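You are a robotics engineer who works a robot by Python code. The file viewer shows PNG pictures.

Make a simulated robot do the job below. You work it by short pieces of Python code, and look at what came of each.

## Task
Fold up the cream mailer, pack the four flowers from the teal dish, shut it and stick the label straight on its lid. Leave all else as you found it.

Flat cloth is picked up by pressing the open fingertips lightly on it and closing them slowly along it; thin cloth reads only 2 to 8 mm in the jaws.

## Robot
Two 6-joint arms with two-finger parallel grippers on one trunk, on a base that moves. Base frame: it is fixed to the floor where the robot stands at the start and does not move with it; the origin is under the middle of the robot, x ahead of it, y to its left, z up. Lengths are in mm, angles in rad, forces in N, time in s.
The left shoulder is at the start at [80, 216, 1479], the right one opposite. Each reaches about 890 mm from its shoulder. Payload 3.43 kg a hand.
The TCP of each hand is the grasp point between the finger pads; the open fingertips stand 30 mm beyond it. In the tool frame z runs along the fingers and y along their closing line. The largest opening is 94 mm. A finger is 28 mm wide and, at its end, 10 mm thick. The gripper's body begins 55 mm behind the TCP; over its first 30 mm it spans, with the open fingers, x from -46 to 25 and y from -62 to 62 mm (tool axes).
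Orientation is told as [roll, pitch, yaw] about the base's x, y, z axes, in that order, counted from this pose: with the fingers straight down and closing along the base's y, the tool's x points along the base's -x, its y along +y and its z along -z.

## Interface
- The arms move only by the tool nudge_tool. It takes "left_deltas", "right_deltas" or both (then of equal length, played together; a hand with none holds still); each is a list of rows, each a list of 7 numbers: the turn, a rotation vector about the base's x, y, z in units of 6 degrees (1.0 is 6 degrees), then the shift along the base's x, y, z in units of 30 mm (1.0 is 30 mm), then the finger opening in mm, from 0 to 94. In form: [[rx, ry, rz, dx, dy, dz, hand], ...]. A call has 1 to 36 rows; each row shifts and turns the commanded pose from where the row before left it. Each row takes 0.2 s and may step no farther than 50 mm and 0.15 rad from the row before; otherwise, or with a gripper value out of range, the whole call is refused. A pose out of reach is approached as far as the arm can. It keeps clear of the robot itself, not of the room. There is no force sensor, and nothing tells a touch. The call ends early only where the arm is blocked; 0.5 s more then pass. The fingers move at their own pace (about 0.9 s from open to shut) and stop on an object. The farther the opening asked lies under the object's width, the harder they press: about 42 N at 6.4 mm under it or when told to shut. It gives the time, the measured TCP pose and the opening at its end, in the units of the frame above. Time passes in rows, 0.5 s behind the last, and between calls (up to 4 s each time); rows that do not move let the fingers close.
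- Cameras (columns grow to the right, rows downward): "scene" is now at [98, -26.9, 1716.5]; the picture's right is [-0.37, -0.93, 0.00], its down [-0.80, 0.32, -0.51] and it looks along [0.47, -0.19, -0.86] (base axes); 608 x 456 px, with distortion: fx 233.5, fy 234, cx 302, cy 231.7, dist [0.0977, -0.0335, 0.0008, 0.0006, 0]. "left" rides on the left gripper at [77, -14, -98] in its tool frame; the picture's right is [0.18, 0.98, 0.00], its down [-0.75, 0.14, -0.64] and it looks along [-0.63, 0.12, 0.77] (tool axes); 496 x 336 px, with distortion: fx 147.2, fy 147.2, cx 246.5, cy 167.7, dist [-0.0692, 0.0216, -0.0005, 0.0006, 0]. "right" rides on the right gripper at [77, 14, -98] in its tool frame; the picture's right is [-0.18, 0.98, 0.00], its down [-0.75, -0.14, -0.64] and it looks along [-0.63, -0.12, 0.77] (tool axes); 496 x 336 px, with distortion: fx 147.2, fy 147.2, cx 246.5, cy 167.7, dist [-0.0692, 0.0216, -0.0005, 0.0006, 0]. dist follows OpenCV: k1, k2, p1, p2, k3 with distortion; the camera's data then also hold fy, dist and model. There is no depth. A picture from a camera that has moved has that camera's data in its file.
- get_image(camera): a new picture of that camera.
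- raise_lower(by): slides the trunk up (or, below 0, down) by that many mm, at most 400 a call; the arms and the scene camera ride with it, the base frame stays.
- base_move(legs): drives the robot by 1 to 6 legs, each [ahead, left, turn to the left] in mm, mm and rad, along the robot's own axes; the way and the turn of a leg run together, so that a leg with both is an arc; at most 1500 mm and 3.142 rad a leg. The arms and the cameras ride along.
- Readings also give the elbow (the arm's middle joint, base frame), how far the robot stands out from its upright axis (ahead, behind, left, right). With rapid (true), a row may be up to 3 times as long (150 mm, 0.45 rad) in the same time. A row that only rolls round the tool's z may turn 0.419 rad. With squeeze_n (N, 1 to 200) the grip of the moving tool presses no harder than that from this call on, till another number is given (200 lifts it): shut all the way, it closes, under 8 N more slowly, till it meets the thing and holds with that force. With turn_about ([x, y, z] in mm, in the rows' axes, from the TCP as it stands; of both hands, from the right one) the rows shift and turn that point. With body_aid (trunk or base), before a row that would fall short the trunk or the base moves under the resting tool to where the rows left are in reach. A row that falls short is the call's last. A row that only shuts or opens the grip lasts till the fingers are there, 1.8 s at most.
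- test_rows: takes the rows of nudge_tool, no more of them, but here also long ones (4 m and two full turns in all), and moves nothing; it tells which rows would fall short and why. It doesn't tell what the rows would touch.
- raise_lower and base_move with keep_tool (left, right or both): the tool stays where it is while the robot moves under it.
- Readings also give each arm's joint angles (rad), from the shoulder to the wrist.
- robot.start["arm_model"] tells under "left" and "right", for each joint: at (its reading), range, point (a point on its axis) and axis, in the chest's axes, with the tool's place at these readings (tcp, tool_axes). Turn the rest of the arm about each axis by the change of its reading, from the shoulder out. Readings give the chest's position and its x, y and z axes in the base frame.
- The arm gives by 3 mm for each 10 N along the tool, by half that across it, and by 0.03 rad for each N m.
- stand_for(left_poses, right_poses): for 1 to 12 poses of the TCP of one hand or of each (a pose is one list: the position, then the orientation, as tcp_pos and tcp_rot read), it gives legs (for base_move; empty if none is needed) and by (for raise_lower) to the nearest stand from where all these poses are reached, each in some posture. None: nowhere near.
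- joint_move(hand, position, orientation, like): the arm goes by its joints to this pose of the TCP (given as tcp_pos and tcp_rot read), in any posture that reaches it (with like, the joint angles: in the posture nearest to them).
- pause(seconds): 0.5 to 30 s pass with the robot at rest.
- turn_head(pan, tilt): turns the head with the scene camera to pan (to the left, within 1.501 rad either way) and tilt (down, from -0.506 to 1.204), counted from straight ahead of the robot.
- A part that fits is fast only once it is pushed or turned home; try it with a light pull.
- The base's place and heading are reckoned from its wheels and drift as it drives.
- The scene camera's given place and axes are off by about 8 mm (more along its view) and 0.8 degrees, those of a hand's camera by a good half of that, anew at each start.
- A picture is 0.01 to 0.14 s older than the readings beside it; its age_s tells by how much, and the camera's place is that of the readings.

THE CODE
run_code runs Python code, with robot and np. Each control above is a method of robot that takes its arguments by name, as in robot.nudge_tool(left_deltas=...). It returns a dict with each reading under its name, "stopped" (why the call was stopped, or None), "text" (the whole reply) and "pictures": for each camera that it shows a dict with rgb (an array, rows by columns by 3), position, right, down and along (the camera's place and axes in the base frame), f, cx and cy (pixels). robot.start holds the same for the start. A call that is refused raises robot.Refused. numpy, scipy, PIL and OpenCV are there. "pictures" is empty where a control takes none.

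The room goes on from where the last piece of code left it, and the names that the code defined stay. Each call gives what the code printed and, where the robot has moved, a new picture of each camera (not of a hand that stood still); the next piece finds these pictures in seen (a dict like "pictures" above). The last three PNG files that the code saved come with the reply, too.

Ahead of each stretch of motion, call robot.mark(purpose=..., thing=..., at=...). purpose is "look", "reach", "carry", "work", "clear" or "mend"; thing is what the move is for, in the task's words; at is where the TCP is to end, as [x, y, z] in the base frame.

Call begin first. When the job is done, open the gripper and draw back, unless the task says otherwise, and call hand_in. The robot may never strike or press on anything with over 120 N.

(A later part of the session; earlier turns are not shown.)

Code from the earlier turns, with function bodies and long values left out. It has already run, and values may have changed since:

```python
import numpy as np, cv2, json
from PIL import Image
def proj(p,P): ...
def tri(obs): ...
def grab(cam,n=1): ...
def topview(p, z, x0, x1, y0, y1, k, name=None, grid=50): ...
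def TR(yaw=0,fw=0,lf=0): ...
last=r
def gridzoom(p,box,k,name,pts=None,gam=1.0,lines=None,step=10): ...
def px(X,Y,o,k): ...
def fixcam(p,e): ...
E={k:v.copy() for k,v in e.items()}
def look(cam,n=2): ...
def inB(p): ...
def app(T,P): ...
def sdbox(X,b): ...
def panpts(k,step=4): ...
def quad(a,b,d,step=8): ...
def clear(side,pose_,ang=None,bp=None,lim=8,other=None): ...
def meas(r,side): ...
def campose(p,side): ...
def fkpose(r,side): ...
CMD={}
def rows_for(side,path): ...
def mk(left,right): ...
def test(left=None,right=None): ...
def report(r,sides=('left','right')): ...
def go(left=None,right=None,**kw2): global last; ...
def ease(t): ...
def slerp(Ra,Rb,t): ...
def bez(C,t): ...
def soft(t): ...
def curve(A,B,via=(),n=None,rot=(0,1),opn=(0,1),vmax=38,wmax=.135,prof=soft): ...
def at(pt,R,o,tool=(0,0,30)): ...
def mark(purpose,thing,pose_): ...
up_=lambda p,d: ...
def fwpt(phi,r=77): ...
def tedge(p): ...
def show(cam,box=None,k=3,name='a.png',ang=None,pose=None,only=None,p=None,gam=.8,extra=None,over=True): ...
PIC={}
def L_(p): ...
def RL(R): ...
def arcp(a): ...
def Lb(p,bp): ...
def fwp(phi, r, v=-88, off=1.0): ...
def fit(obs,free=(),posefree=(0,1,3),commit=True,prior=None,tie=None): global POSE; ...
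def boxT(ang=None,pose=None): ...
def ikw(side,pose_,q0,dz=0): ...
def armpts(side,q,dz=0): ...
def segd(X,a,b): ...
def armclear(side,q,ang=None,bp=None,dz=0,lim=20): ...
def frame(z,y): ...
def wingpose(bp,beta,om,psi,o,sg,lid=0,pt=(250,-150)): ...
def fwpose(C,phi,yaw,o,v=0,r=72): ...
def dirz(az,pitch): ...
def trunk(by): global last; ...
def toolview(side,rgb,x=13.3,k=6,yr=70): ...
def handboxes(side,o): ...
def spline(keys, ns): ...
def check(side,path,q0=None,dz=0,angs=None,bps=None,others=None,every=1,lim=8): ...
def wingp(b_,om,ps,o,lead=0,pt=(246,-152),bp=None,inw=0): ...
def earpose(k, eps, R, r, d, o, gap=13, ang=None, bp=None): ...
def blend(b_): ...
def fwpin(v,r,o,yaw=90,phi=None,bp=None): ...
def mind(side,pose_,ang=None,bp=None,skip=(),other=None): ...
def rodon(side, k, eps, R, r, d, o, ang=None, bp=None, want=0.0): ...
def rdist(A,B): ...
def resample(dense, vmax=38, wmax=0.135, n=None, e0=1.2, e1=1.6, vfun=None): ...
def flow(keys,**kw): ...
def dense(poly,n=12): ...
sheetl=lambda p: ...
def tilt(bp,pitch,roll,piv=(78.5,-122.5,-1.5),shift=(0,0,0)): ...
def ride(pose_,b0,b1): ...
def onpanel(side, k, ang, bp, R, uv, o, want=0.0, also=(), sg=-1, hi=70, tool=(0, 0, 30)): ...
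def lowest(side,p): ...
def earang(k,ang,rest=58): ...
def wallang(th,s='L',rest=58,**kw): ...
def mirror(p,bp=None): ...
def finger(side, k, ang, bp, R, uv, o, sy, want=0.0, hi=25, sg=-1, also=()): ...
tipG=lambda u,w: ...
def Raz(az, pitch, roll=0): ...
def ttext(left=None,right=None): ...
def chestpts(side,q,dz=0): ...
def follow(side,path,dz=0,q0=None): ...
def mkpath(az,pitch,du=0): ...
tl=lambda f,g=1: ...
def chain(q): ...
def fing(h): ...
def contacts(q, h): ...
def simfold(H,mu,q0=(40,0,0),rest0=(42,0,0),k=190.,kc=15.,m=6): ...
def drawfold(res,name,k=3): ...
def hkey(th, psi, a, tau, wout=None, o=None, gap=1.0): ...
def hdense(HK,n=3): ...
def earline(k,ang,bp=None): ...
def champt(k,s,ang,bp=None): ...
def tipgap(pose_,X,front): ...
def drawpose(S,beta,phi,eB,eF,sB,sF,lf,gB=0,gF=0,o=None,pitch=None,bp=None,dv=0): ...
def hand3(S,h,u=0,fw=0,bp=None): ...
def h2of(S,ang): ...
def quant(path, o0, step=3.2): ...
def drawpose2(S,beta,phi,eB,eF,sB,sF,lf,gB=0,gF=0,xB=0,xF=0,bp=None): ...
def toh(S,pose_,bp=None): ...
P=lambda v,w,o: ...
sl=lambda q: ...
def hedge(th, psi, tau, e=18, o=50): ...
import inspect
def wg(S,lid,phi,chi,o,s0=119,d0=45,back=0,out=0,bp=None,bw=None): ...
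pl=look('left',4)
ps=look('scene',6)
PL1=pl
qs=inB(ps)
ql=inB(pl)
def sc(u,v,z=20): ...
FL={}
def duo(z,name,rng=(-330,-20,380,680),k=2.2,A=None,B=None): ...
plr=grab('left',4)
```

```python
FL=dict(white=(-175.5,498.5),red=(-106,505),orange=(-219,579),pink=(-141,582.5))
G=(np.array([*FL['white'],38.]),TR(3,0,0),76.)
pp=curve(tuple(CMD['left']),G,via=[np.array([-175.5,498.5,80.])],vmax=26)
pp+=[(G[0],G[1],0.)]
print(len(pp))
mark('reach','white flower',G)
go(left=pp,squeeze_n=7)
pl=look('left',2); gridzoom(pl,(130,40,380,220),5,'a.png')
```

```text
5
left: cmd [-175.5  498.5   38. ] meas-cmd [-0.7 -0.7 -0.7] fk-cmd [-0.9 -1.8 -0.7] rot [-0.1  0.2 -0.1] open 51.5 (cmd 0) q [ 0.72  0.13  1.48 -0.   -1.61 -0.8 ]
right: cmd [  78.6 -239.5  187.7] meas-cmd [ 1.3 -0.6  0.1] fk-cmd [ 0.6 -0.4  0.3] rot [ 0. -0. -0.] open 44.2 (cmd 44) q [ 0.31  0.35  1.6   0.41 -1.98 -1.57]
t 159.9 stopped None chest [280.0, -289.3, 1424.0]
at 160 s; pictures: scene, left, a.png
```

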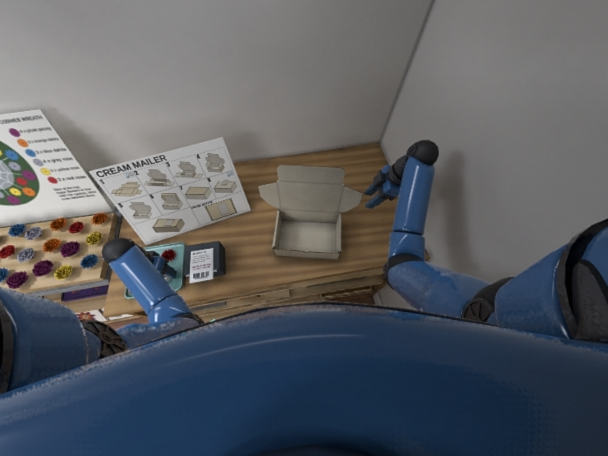

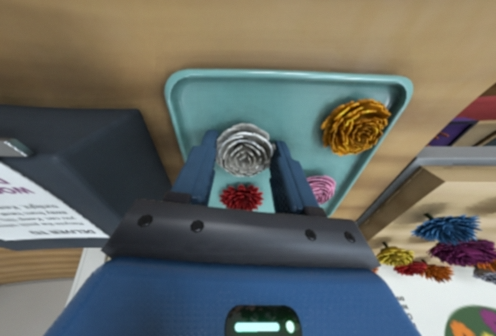

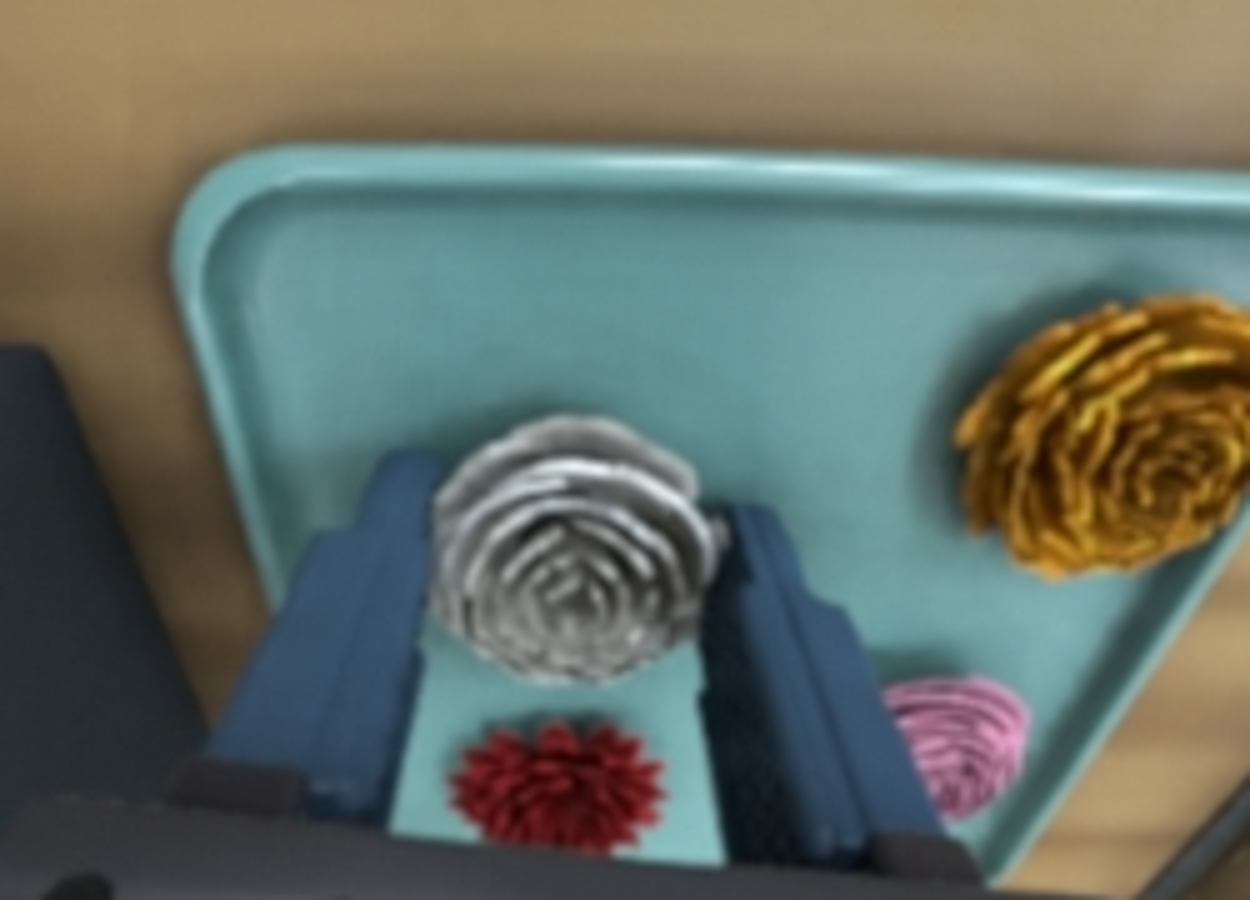

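```python
PL2=pl
def slot(u,v,w=37.,o=0.): 
    p=app(boxT()['floor'],[u,v,0]); return (np.array([p[0],p[1],w]),RL(TR(0,0,0)),o)
def carrykeys(A,B,o0,o1,o2):
    # A in the dish, B in the box
    d=B[0]-A[0]; k=lambda f,w,fr,o:(np.array([*(A[0]+d*f)[:2],w]),slerp(A[1],B[1],fr),o)
    return [A,k(0,78,0,o0),k(.07,125,.05,o0),k(.28,143,.3,o1),k(.66,141,.8,o2),k(.93,122,1,o2),k(1,78,1,o2),B]
A=tuple(CMD['left']); B=slot(-27,-42)
pp=flow(carrykeys(A,B,0,0,0),vmax=45,e0=1.8,e1=2.6)
check('left',pp,others=CMD['right'],lim=14)
test(left=pp)
for n,a,b in [('rimFR',(412,272),(205,175)),('white',(595,487),(575,548)),('whitetop',(597,507),(578,600)),('orangetop',(905,428),(1175,480)),('redc',(574,655),(556,790))]:
    X,e=tri([(inB(PL1),*px(*a,(100,0),4)),(inB(PL2),*px(*b,(130,40),5))]); print(n,X.round(1),np.round(e,1))
```

```text
l 0 [-176.  500.   50.] o0 q [ 0.72  0.14  1.51 -0.   -1.64 -0.8 ]  dq0.04 
l 1 [-175.  496.   86.] o0 q [ 0.71  0.13  1.63 -0.   -1.76 -0.79]  dq0.12 
l 2 [-168.  467.  120.] o0 q [ 0.65  0.1   1.77 -0.   -1.87 -0.73]  dq0.14 
l 3 [-158.  428.  137.] o0 q [ 0.55  0.06  1.88 -0.   -1.94 -0.64]  dq0.11 
l 4 [-147.  385.  143.] o0 q [ 0.44  0.02  1.94 -0.   -1.96 -0.54]  dq0.11 
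l 5 [-136.  341.  143.] o0 q [ 0.31 -0.01  1.98 -0.   -1.96 -0.42]  dq0.13 
l 6 [-125.  298.  142.] o0 q [ 0.18 -0.03  1.99 -0.   -1.96 -0.3 ]  dq0.13 
l 7 [-114.  255.  141.] o0 q [ 0.05 -0.03  1.99 -0.   -1.96 -0.17]  dq0.13 
l 8 [-103.  211.  141.] o0 q [-0.08 -0.02  1.97 -0.   -1.96 -0.05]  dq0.13 
l 9 [-92. 168. 141.] o0 q [-0.21  0.01  1.94  0.   -1.95  0.07]  dq0.13 
l 10 [-81. 125. 141.] o0 q [-0.32  0.06  1.89  0.   -1.95  0.18]  dq0.12 
l 11 [-71.  81. 142.] o0 q [-0.43  0.12  1.82  0.   -1.94  0.28]  dq0.10 
l 12 [-60.  38. 139.] o0 q [-0.52  0.18  1.73  0.   -1.91  0.37]  dq0.09 
l 13 [-49.  -4. 130.] o0 q [-0.6   0.25  1.6   0.   -1.85  0.44]  dq0.12 
l 14 [-40. -41. 107.] o0 q [-0.66  0.31  1.44  0.   -1.75  0.5 ]  dq0.17 
l 15 [-35. -61.  71.] o0 q [-0.69  0.36  1.26  0.   -1.62  0.54]  dq0.18 
l 16 [-35. -61.  46.] o0 q [-0.69  0.37  1.17  0.   -1.54  0.53]  dq0.09 
l 17 [-35. -60.  37.] o0 q [-0.69  0.37  1.14  0.   -1.51  0.53]  dq0.03 floor:f-=7
left_deltas 18 rows, max step 44.7 mm 0.008 rad
every row is in reach
rimFR [-227.3  440.    27.9] [0.2 0.2]
white [-177.7  497.    13. ] [1.8 1.8]
whitetop [-177.6  497.4   28.4] [1.7 1.7]
orangetop [-221.1  579.    28.4] [1.2 1.2]
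redc [-104.6  507.5    8.4] [0.5 0.5]
at 160 s; pictures: scene
```

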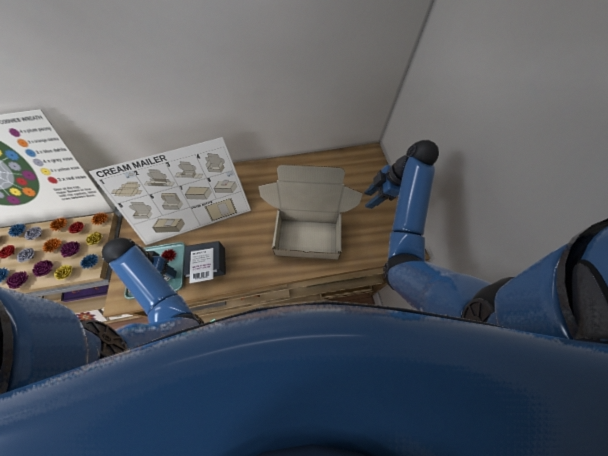

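```python
mark('carry','white flower',pp[-1])
go(left=pp)
pl=look('left',2); gridzoom(pl,(130,40,380,220),5,'a.png')
print(last['left_opening'])
```

```text
left: cmd [-35.2 -59.7  37. ] meas-cmd [-1.3  0.9  1.6] fk-cmd [-0.7  1.7  0.9] rot [-0.2 -0.2 -0.1] open 51.5 (cmd 0) q [-0.69  0.36  1.16  0.   -1.52  0.53]
right: cmd [  78.6 -239.5  187.7] meas-cmd [ 1.2 -0.7 -0. ] fk-cmd [ 0.7 -0.5  0.3] rot [ 0. -0. -0.] open 44.2 (cmd 44) q [ 0.31  0.35  1.6   0.41 -1.98 -1.57]
t 163.9 stopped None chest [280.1, -289.5, 1424.0]
51.5
at 164 s; pictures: scene, left, a.png
```

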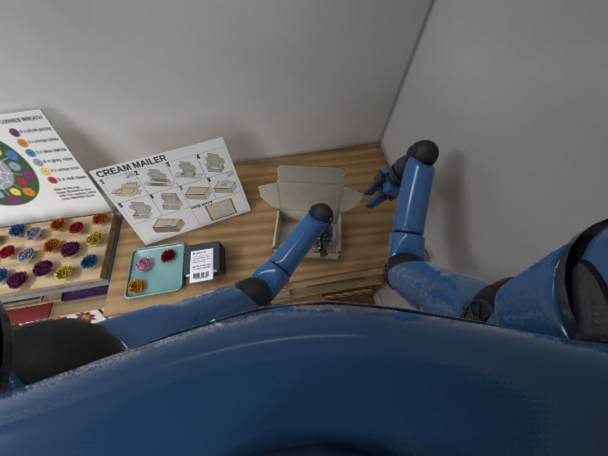

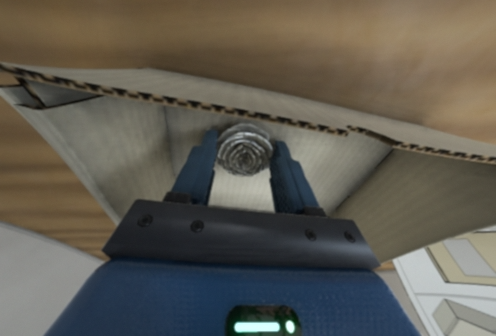

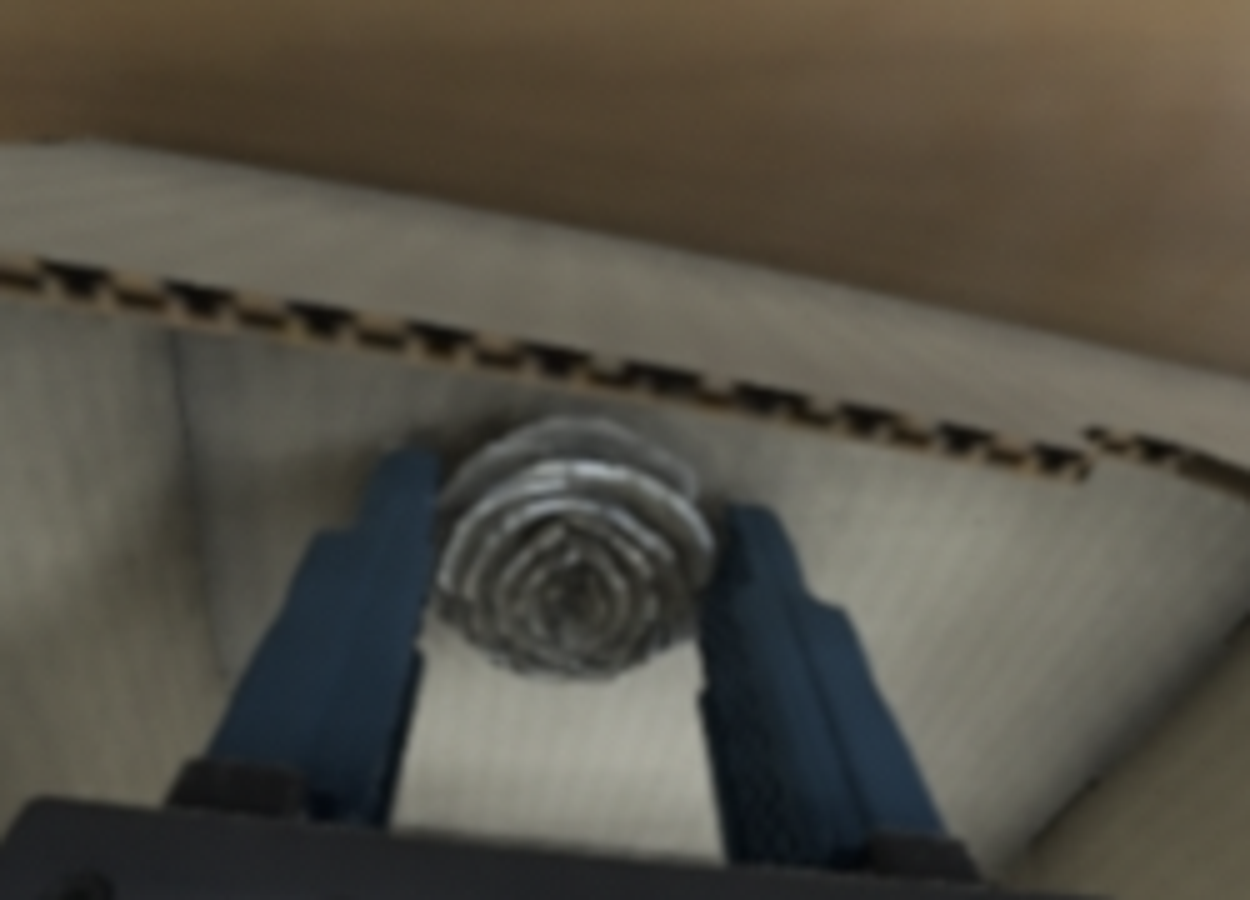

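```python
a=topview(inB(PL2),13,-280,-40,420,640,3.2); b=topview(inB(PL1),13,-280,-40,420,640,3.2)
ps=look('scene',8); c=topview(inB(ps),13,-280,-40,420,640,3.2)
Image.fromarray(np.hstack([a,b])).save('a.png'); Image.fromarray(c).save('b.png')
```

```text
at 164 s; pictures: a.png, b.png
```

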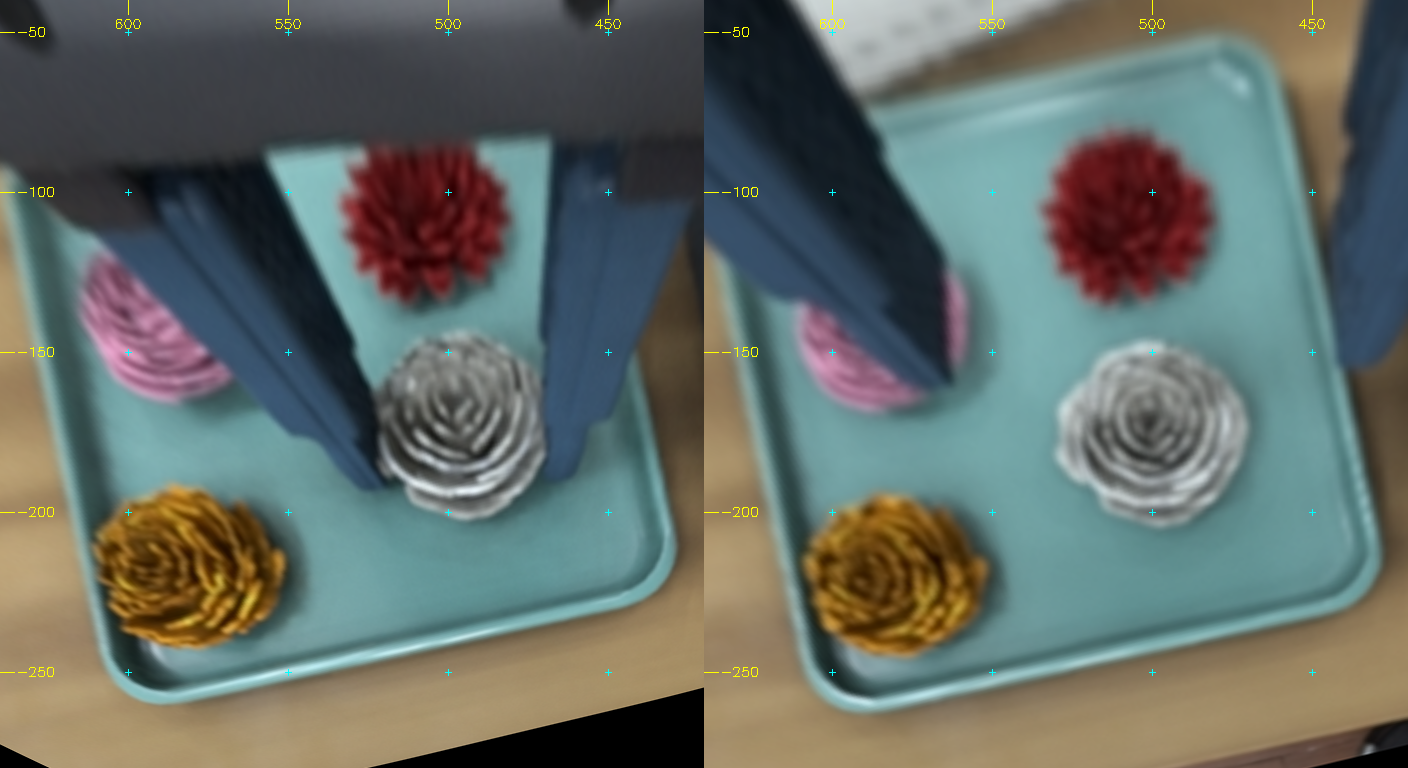

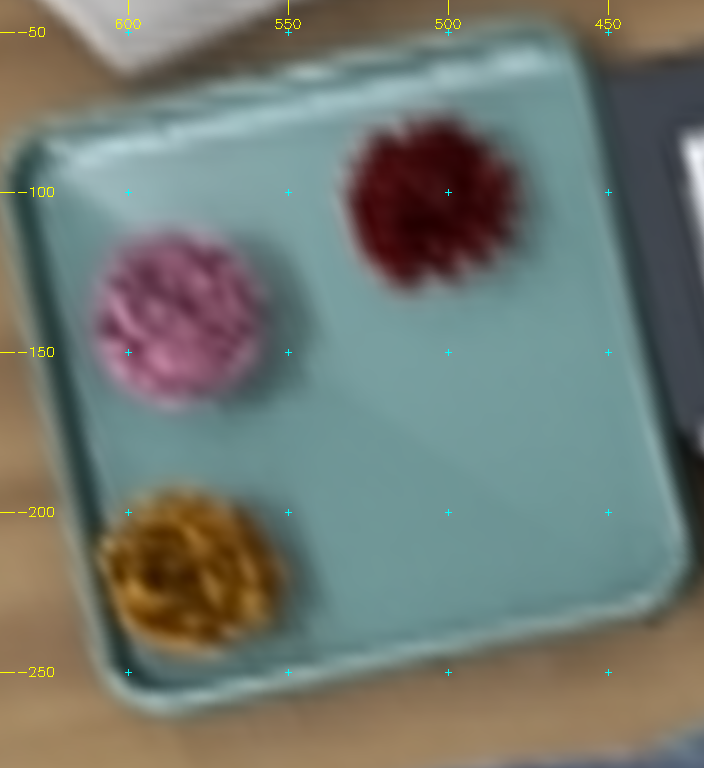

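```python
def release(name,o=68):
    A=tuple(CMD['left']); a=(A[0],A[1],float(o)); up=(A[0]+[0,0,16],A[1],float(o))
    return a
def backkeys(B,A,o):
    k=carrykeys(A,B,A[2],o,o)[::-1]; k[0]=(B[0],B[1],o); return k
B=tuple(CMD['left']); B=(B[0],B[1],66.)
G=(np.array([-105.5,507.5,38.5]),TR(12,0,0),66.)
pp=flow(backkeys(B,G,66.),vmax=45,e0=1.5,e1=2.8)
check('left',pp,others=CMD['right'],lim=14,every=3)
test(left=[B]+pp+[(G[0],G[1],0.)])
mark('clear','white flower',B); go(left=[B])
print(last['left_opening'])
mark('reach','red flower',G); go(left=pp+[(G[0],G[1],0.)])
pl=look('left',2); gridzoom(pl,(130,40,380,220),5,'a.png')
show('scene',(235,150,415,275),7,'b.png')
```

```text
l 0 [-35. -61.  52.] o66 q [-0.69  0.36  1.19  0.   -1.56  0.54]  dq0.04 
l 3 [-45.  19. 136.] o66 q [-0.55  0.23  1.64  0.   -1.88  0.4 ]  dq0.13 
l 6 [-61. 151. 141.] o66 q [-0.25  0.1   1.84  0.   -1.94  0.14]  dq0.11 
l 9 [-78. 283. 142.] o66 q [ 0.1   0.08  1.87 -0.   -1.95 -0.14]  dq0.12 
l 12 [-94. 414. 141.] o66 q [ 0.43  0.18  1.74 -0.   -1.92 -0.39]  dq0.10 
l 15 [-106.  509.   70.] o66 q [ 0.62  0.3   1.35 -0.   -1.65 -0.54]  dq0.15 
l 17 [-106.  508.   38.] o66 q [ 0.62  0.3   1.24 -0.   -1.55 -0.54]  dq0.03 
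left_deltas 20 rows, max step 44.3 mm 0.025 rad
every row is in reach
left: cmd [-35.2 -59.7  37. ] meas-cmd [-1.   0.8  1.3] fk-cmd [-0.   1.3  0.9] rot [-0.1 -0.2 -0.1] open 65.5 (cmd 66) q [-0.69  0.36  1.16  0.   -1.51  0.53]
right: cmd [  78.6 -239.5  187.7] meas-cmd [ 1.2 -0.8  0.1] fk-cmd [ 0.6 -0.6  0.3] rot [ 0. -0. -0.] open 44.2 (cmd 44) q [ 0.31  0.35  1.6   0.41 -1.98 -1.57]
t 164.7 stopped None chest [280.1, -289.6, 1424.0]
65.5
left: cmd [-105.5  507.5   38.5] meas-cmd [ 1.9 -0.5 -0.1] fk-cmd [ 1.5 -0.   1.5] rot [ 0.2  0.  -0.2] open 52.7 (cmd 0) q [ 0.62  0.3   1.25 -0.   -1.55 -0.54]
right: cmd [  78.6 -239.5  187.7] meas-cmd [ 1.1 -0.8  0.1] fk-cmd [ 0.4 -0.6  0.4] rot [ 0. -0. -0.] open 44.2 (cmd 44) q [ 0.31  0.35  1.6   0.41 -1.98 -1.57]
t 170.1 stopped None chest [279.8, -289.7, 1424.0]
at 170 s; pictures: scene, left, a.png, b.png
```

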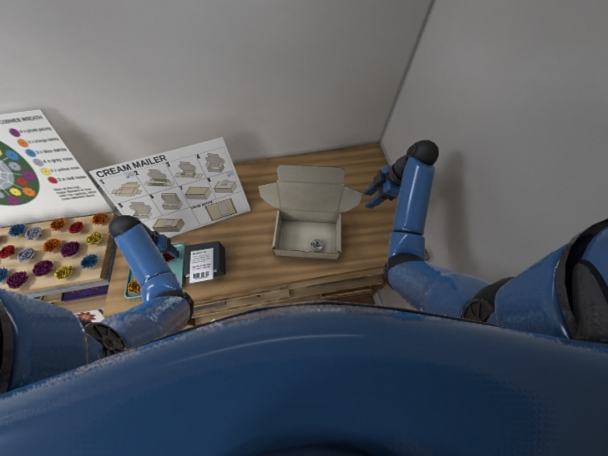

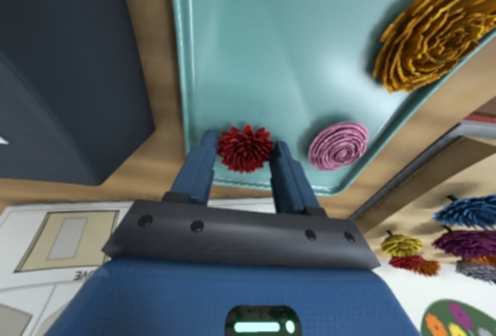

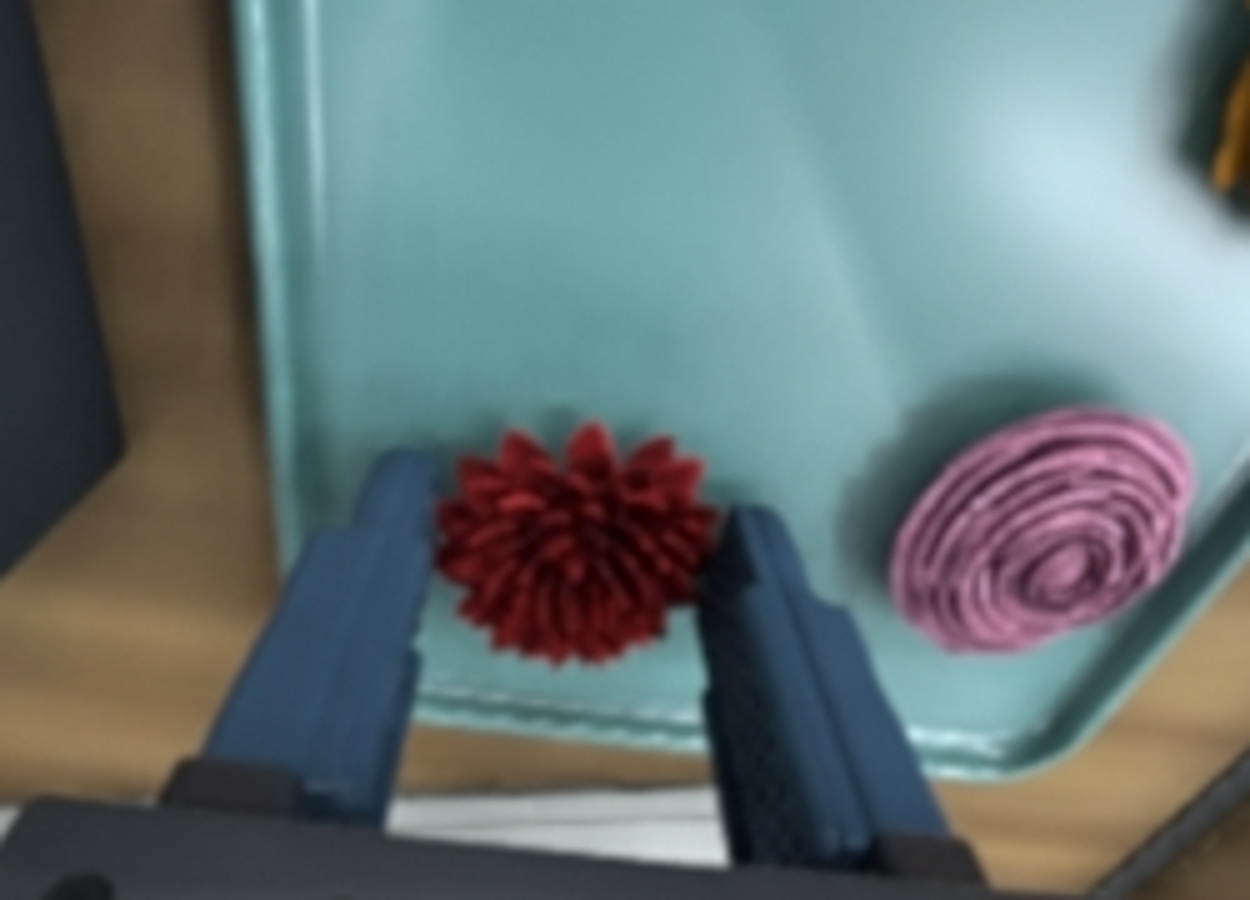

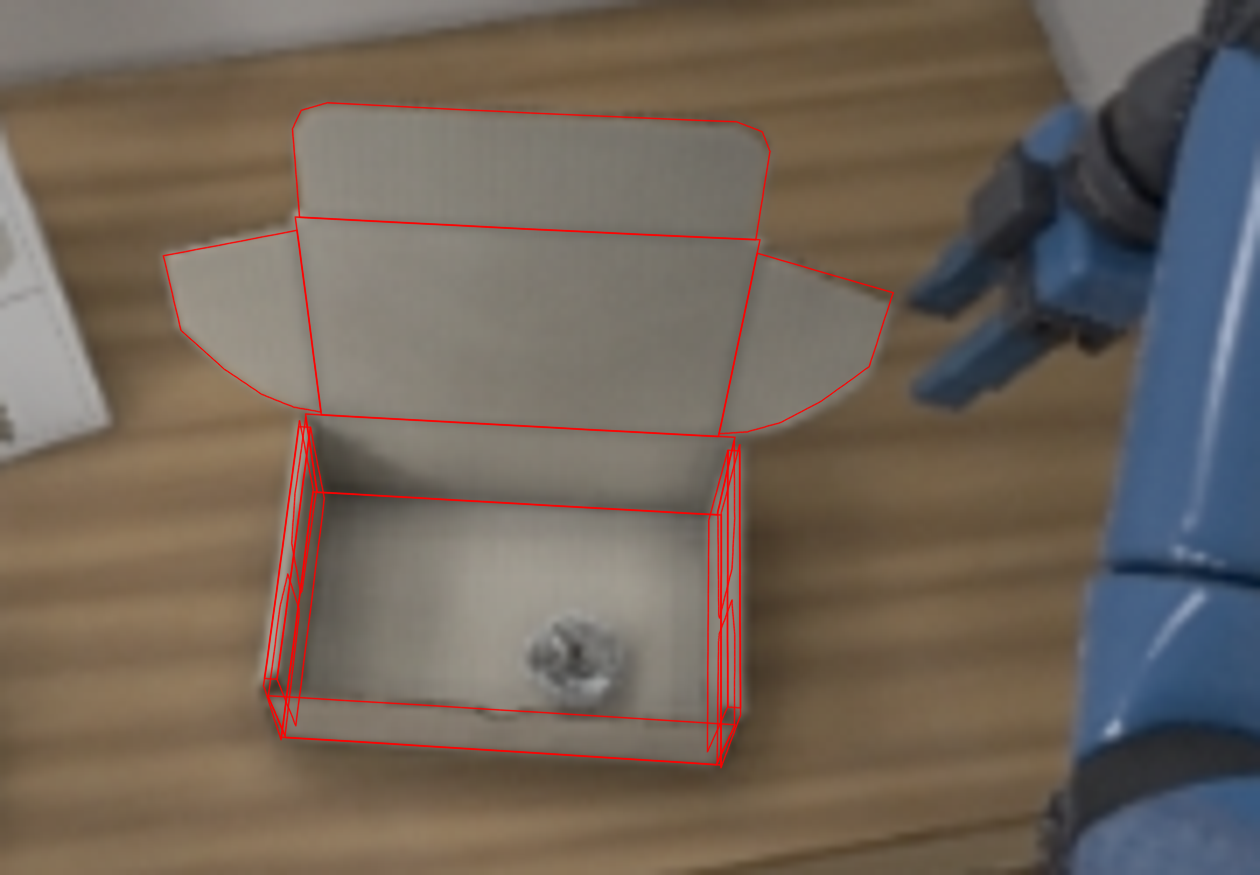

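```python
PL3=pl
A=tuple(CMD['left']); B=slot(31,-42,38.2)
pp=flow(carrykeys(A,B,0,0,0),vmax=45,e0=1.8,e1=2.6)
check('left',pp,others=CMD['right'],lim=16,every=1)
gridzoom(PL3,(0,190,130,300),9,'a.png')
```

```text
l 0 [-106.  509.   50.] o0 q [ 0.62  0.3   1.28 -0.   -1.58 -0.54]  dq0.04 
l 1 [-105.  505.   84.] o0 q [ 0.61  0.29  1.41 -0.   -1.7  -0.54]  dq0.12 
l 2 [-99. 479. 117.] o0 q [ 0.56  0.26  1.55 -0.   -1.81 -0.49]  dq0.14 
l 3 [-91. 443. 136.] o0 q [ 0.48  0.22  1.66 -0.   -1.88 -0.43]  dq0.11 
l 4 [-82. 402. 142.] o0 q [ 0.39  0.19  1.73 -0.   -1.92 -0.35]  dq0.09 
l 5 [-72. 361. 143.] o0 q [ 0.29  0.16  1.77 -0.   -1.93 -0.28]  dq0.10 
l 6 [-63. 319. 142.] o0 q [ 0.18  0.14  1.79 -0.   -1.93 -0.2 ]  dq0.10 
l 7 [-54. 278. 142.] o0 q [ 0.08  0.14  1.79 -0.   -1.93 -0.11]  dq0.11 
l 8 [-44. 236. 141.] o0 q [-0.03  0.15  1.78 -0.   -1.93 -0.03]  dq0.11 
l 9 [-35. 195. 141.] o0 q [-0.13  0.16  1.75  0.   -1.92  0.05]  dq0.10 
l 10 [-26. 154. 141.] o0 q [-0.23  0.19  1.71  0.   -1.91  0.13]  dq0.10 
l 11 [-16. 112. 141.] o0 q [-0.32  0.24  1.66  0.   -1.9   0.2 ]  dq0.09 
l 12 [ -7.  71. 141.] o0 q [-0.41  0.29  1.59  0.   -1.88  0.27]  dq0.09 
l 13 [  2.  30. 138.] o0 q [-0.49  0.35  1.49  0.   -1.84  0.34]  dq0.10 
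l 14 [ 11. -10. 127.] o0 q [-0.56  0.41  1.36  0.   -1.77  0.4 ]  dq0.13 
l 15 [ 19. -45. 105.] o0 q [-0.61  0.48  1.18  0.   -1.66  0.45]  dq0.18 
l 16 [ 23. -63.  71.] o0 q [-0.64  0.53  0.98  0.   -1.51  0.48]  dq0.20 lid:body=13 WR:body=14
l 17 [ 23. -62.  46.] o0 q [-0.64  0.56  0.87  0.   -1.42  0.48]  dq0.11 lid:body=10 WR:body=12
l 18 [ 23. -61.  38.] o0 q [-0.64  0.56  0.83  0.   -1.39  0.48]  dq0.04 floor:f-=8 lid:body=10 WR:body=12
at 170 s; pictures: a.png
```

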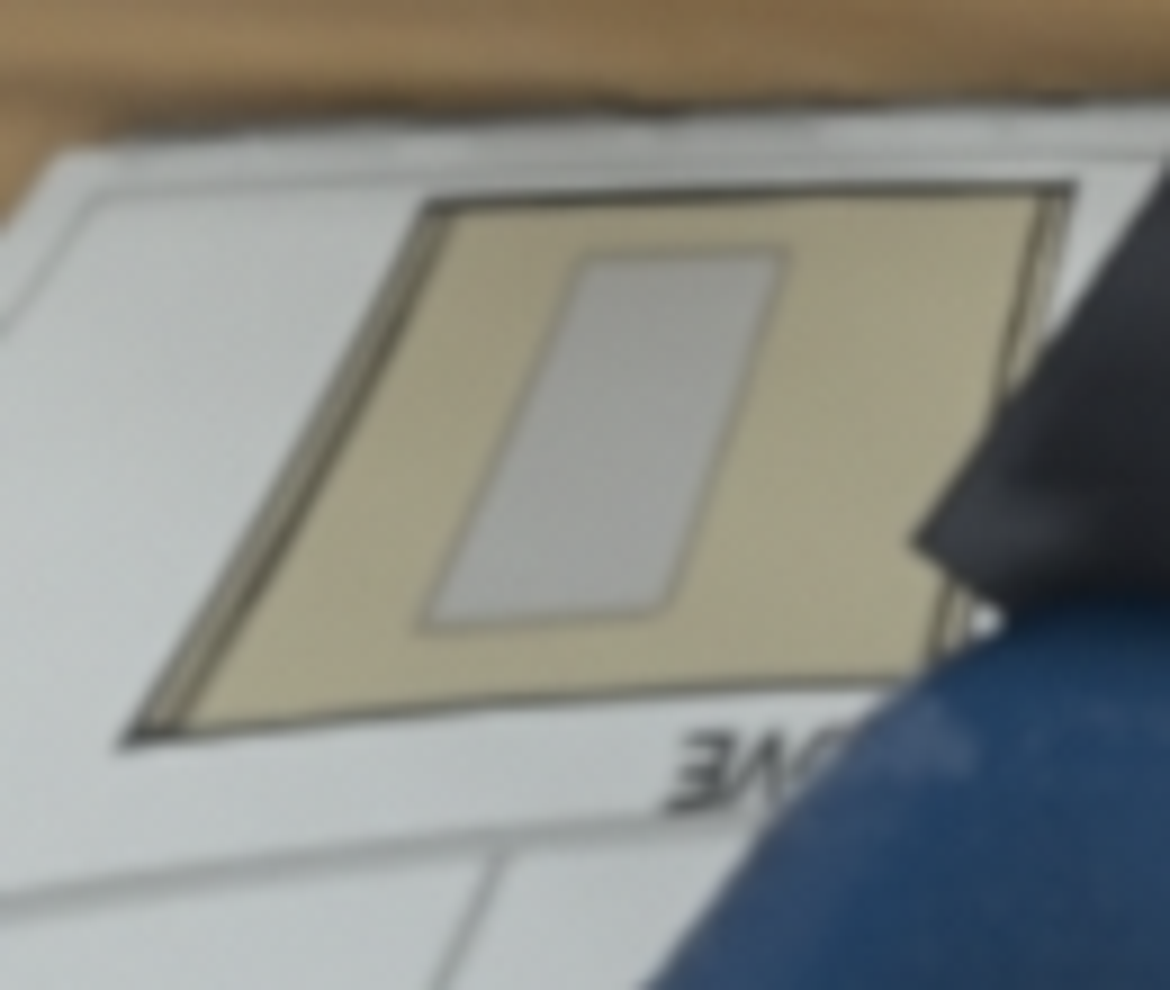

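```python
mark('carry','red flower',pp[-1]); go(left=pp)
B=tuple(CMD['left']); B=(B[0],B[1],64.)
pl=look('left',1); gridzoom(pl,(130,0,380,220),4,'a.png')
topview(inB(PL3),14,-260,-60,500,660,4.5,'b.png')
G=(np.array([-142,583,38.5]),TR(-55,0,0),64.)
def carrykeys2(A,B,o0,o1,o2,fr=(0,.03,.3,.8,1)):
    d=B[0]-A[0]; k=lambda f,w,fr,o:(np.array([*(A[0]+d*f)[:2],w]),slerp(A[1],B[1],fr),o)
    return [A,k(0,78,fr[0],o0),k(.08,120,fr[1],o0),k(.33,143,fr[2],o1),k(.68,141,fr[3],o2),k(.93,122,fr[4],o2),k(1,78,1,o2),B]
pp=flow(carrykeys2(G,B,64,64,64)[::-1],vmax=45,e0=1.5,e1=2.8)
check('left',pp,others=CMD['right'],lim=14,every=2)
test(left=[B]+pp+[(G[0],G[1],0.)])
```

```text
left: cmd [ 22.8 -61.2  38.2] meas-cmd [-0.3 -2.2 -0.1] fk-cmd [-0.3 -2.   0.9] rot [-0.1 -0.1  0.2] open 6.7 (cmd 0) q [-0.64  0.56  0.84  0.   -1.4   0.48]
right: cmd [  78.6 -239.5  187.7] meas-cmd [ 1.  -0.6  0.1] fk-cmd [ 0.5 -0.5  0.4] rot [ 0. -0. -0.] open 44.2 (cmd 44) q [ 0.31  0.35  1.6   0.41 -1.98 -1.57]
t 174.3 stopped None chest [279.9, -289.5, 1424.0]
l 0 [ 23. -63.  53.] o64 q [-0.64  0.55  0.89  0.   -1.45  0.48]  dq0.05 lid:body=11 WR:body=12
l 2 [ 13. -22. 119.] o64 q [-0.58  0.43  1.3   0.   -1.73  0.42]  dq0.21 
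l 4 [ -8.  60. 140.] o64 q [-0.43  0.29  1.58  0.   -1.87  0.21]  dq0.12 
l 6 [-30. 145. 141.] o64 q [-0.25  0.19  1.73  0.   -1.91 -0.09]  dq0.16 
l 8 [-52. 231. 142.] o64 q [-0.04  0.12  1.81 -0.   -1.93 -0.47]  dq0.20 
l 10 [-74. 316. 143.] o64 q [ 0.19  0.11  1.83 -0.   -1.94 -0.88]  dq0.21 
l 12 [-96. 401. 142.] o64 q [ 0.41  0.16  1.77 -0.   -1.93 -1.28]  dq0.19 
l 14 [-117.  486.  134.] o64 q [ 0.6   0.24  1.63 -0.   -1.87 -1.61]  dq0.16 
l 16 [-137.  565.  101.] o64 q [ 0.75  0.35  1.37 -0.   -1.72 -1.84]  dq0.15 
l 18 [-142.  584.   46.] o64 q [ 0.78  0.4   1.12 -0.   -1.52 -1.88]  dq0.09 
l 19 [-142.  583.   38.] o64 q [ 0.78  0.41  1.09 -0.   -1.49 -1.87]  dq0.03 
left_deltas 22 rows, max step 44.0 mm 0.093 rad
every row is in reach
at 174 s; pictures: scene, left, a.png, b.png
```

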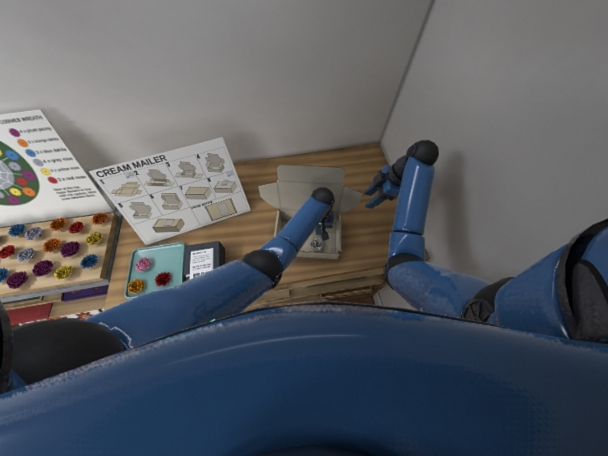

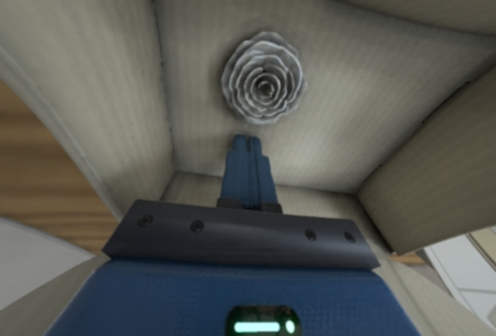

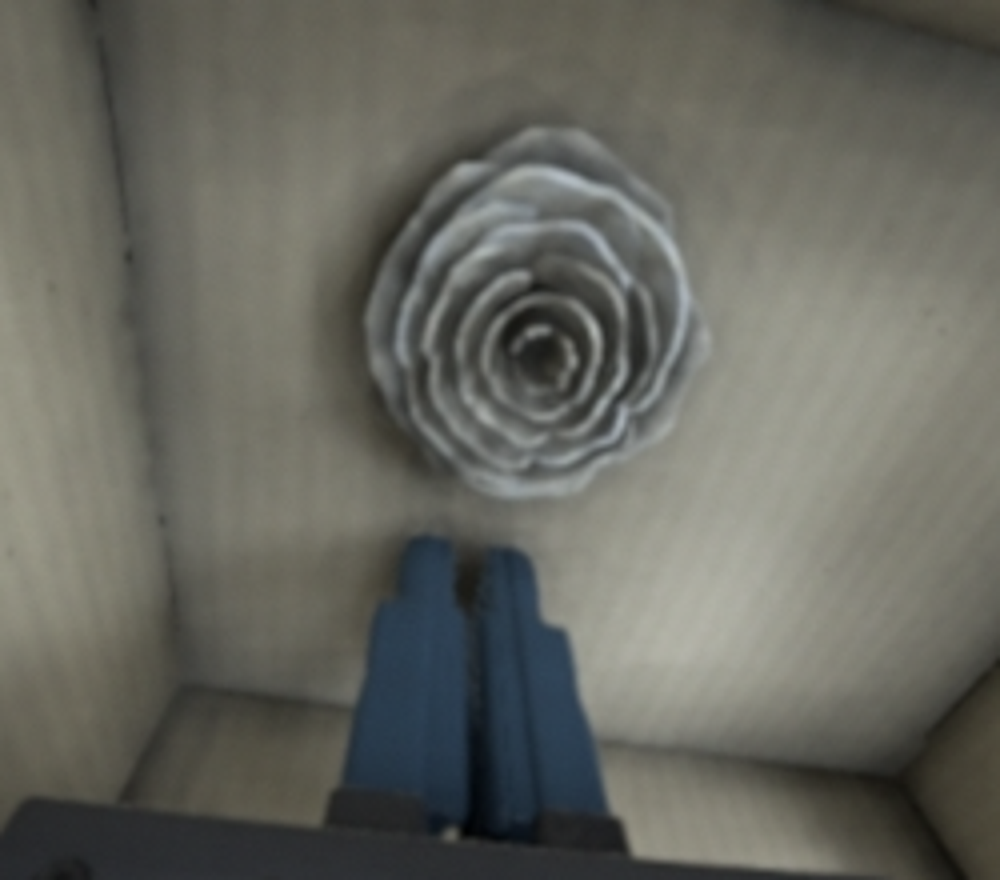

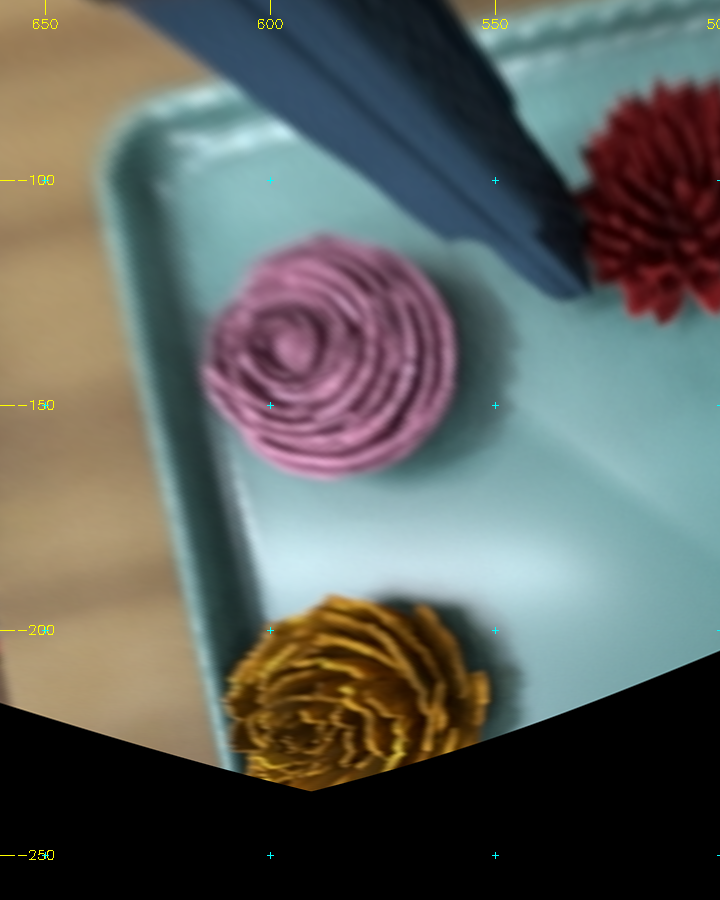

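```python
ps=look('scene',10); PS4=ps
gridzoom(ps,(115,235,205,305),12,'a.png')
topview(inB(ps),10,-280,-40,420,640,3.6,'b.png')
# height of the red flower's petal tips from the three earlier views
ims=[]
for z in (4,9,14):
    ims.append(np.hstack([topview(inB(p_),z,-145,-65,467,547,4.5,grid=10) for p_ in (PL1,PL2,PL3)]))
Image.fromarray(np.vstack(ims)).save('c.png')
```

```text
at 174 s; pictures: a.png, b.png, c.png
```

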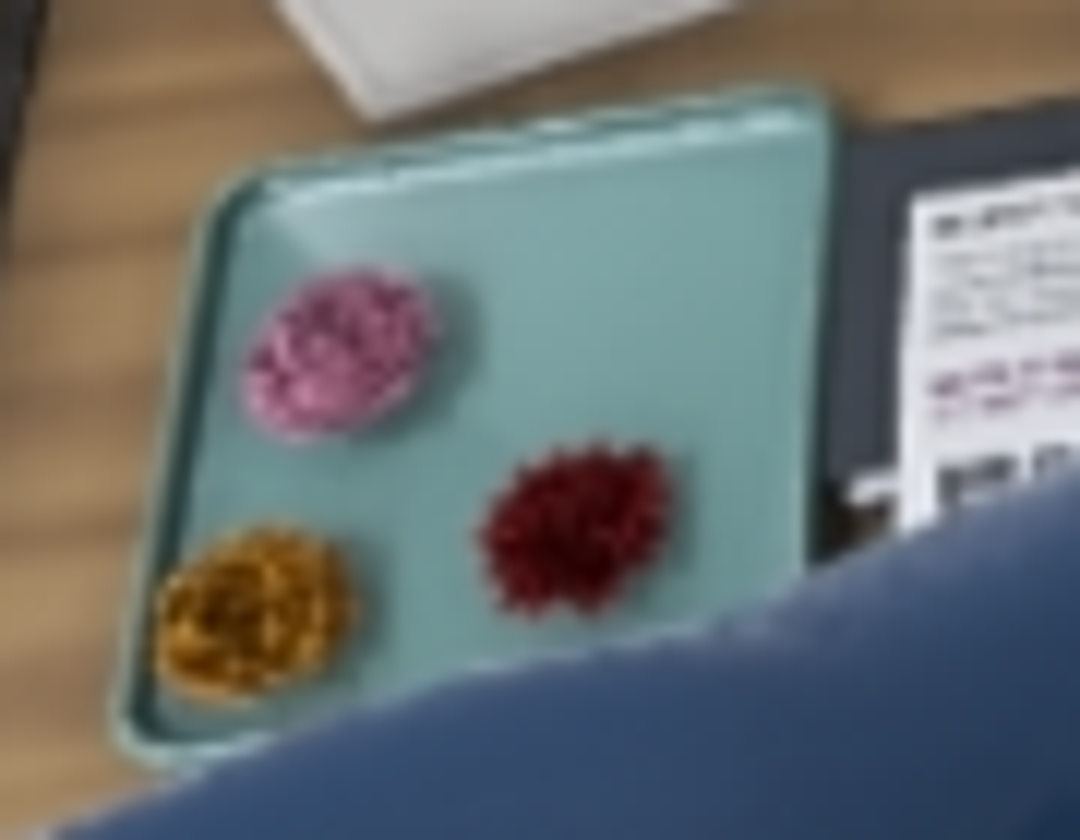

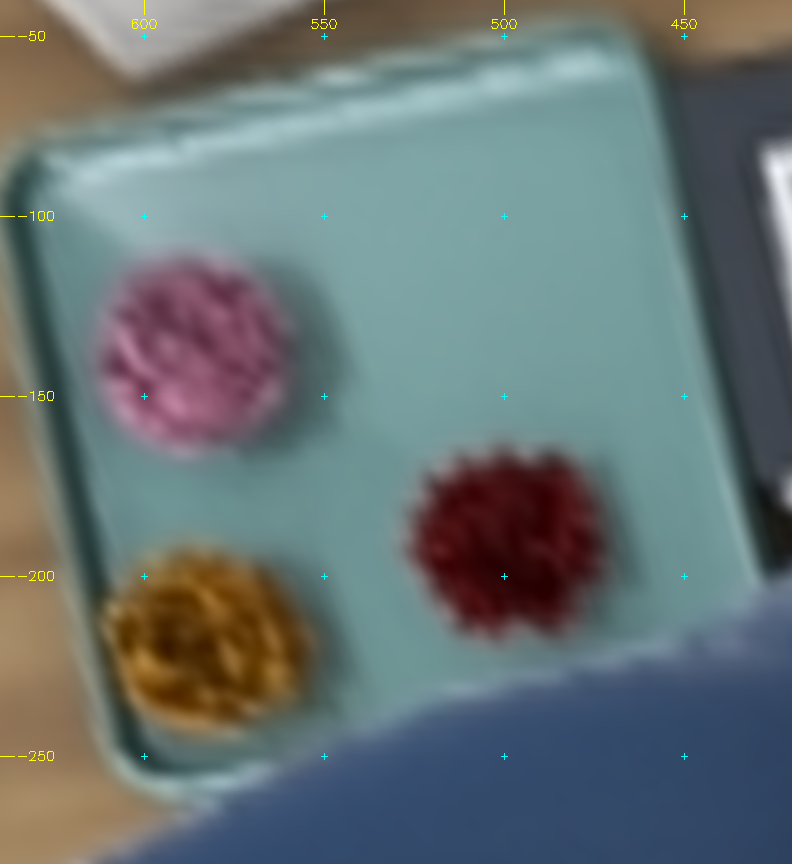

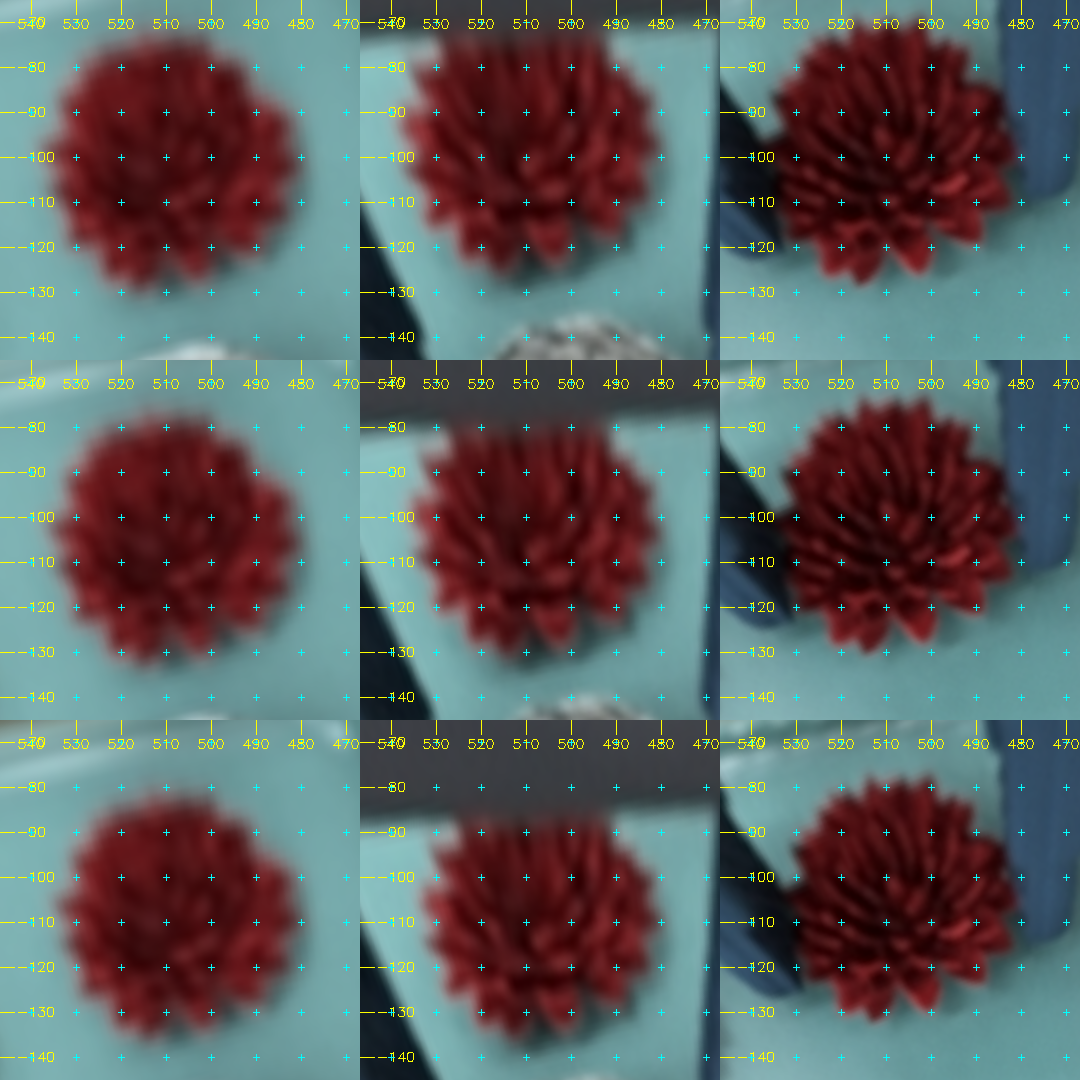

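```python
B=tuple(CMD['left'])
G=(np.array([-192.5,499.5,35.]),TR(5,0,0),68.)
k=carrykeys2(G,B,68,68,30)[::-1]; k[0]=B; k[1]=(k[1][0],k[1][1],12.); k=k[:-1]; k[-1]=(k[-1][0]+[0,0,4],k[-1][1],68.)
pp=quant(flow(k,vmax=45,e0=1.5,e1=2.2),0)
check('left',pp,others=CMD['right'],lim=14,every=2)
mark('mend','red flower',pp[-1]); go(left=pp)
pl=look('left',2); PL5=pl; gridzoom(pl,(130,40,380,220),5,'a.png')
topview(inB(pl),9,-260,-130,440,570,7,'b.png',grid=10)
```

```text
l 0 [ 23. -63.  53.] o4 q [-0.64  0.55  0.9   0.   -1.45  0.48]  dq0.06 lid:body=11 WR:body=12
l 2 [  8. -23. 121.] o30 q [-0.58  0.42  1.33  0.   -1.75  0.43]  dq0.22 
l 4 [-23.  58. 141.] o30 q [-0.45  0.26  1.63  0.   -1.89  0.3 ]  dq0.13 
l 6 [-55. 142. 141.] o35 q [-0.27  0.12  1.81  0.   -1.93  0.14]  dq0.10 
l 8 [-87. 226. 142.] o51 q [-0.05  0.03  1.93 -0.   -1.96 -0.06]  dq0.12 
l 10 [-120.  310.  143.] o59 q [ 0.21 -0.01  1.97 -0.   -1.96 -0.29]  dq0.13 
l 12 [-152.  393.  139.] o68 q [ 0.47  0.02  1.93 -0.   -1.95 -0.53]  dq0.13 
l 14 [-182.  471.  109.] o68 q [ 0.68  0.07  1.77 -0.   -1.84 -0.73]  dq0.10 
l 16 [-192.  500.   82.] o68 q [ 0.75  0.11  1.64 -0.   -1.75 -0.8 ]  dq0.03 
left: cmd [-192.5  499.5   82. ] meas-cmd [-0.7  1.  -0.4] fk-cmd [-2.  -0.1 -0.5] rot [-0.5  0.   0.1] open 68.3 (cmd 68) q [ 0.76  0.1   1.65  0.   -1.76 -0.8 ]
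right: cmd [  78.6 -239.5  187.7] meas-cmd [ 1.3 -0.6  0.1] fk-cmd [ 0.7 -0.4  0.3] rot [ 0. -0. -0.] open 44.2 (cmd 44) q [ 0.31  0.35  1.6   0.41 -1.98 -1.57]
t 178.2 stopped None chest [280.1, -289.3, 1424.0]
at 178 s; pictures: scene, left, a.png, b.png
```

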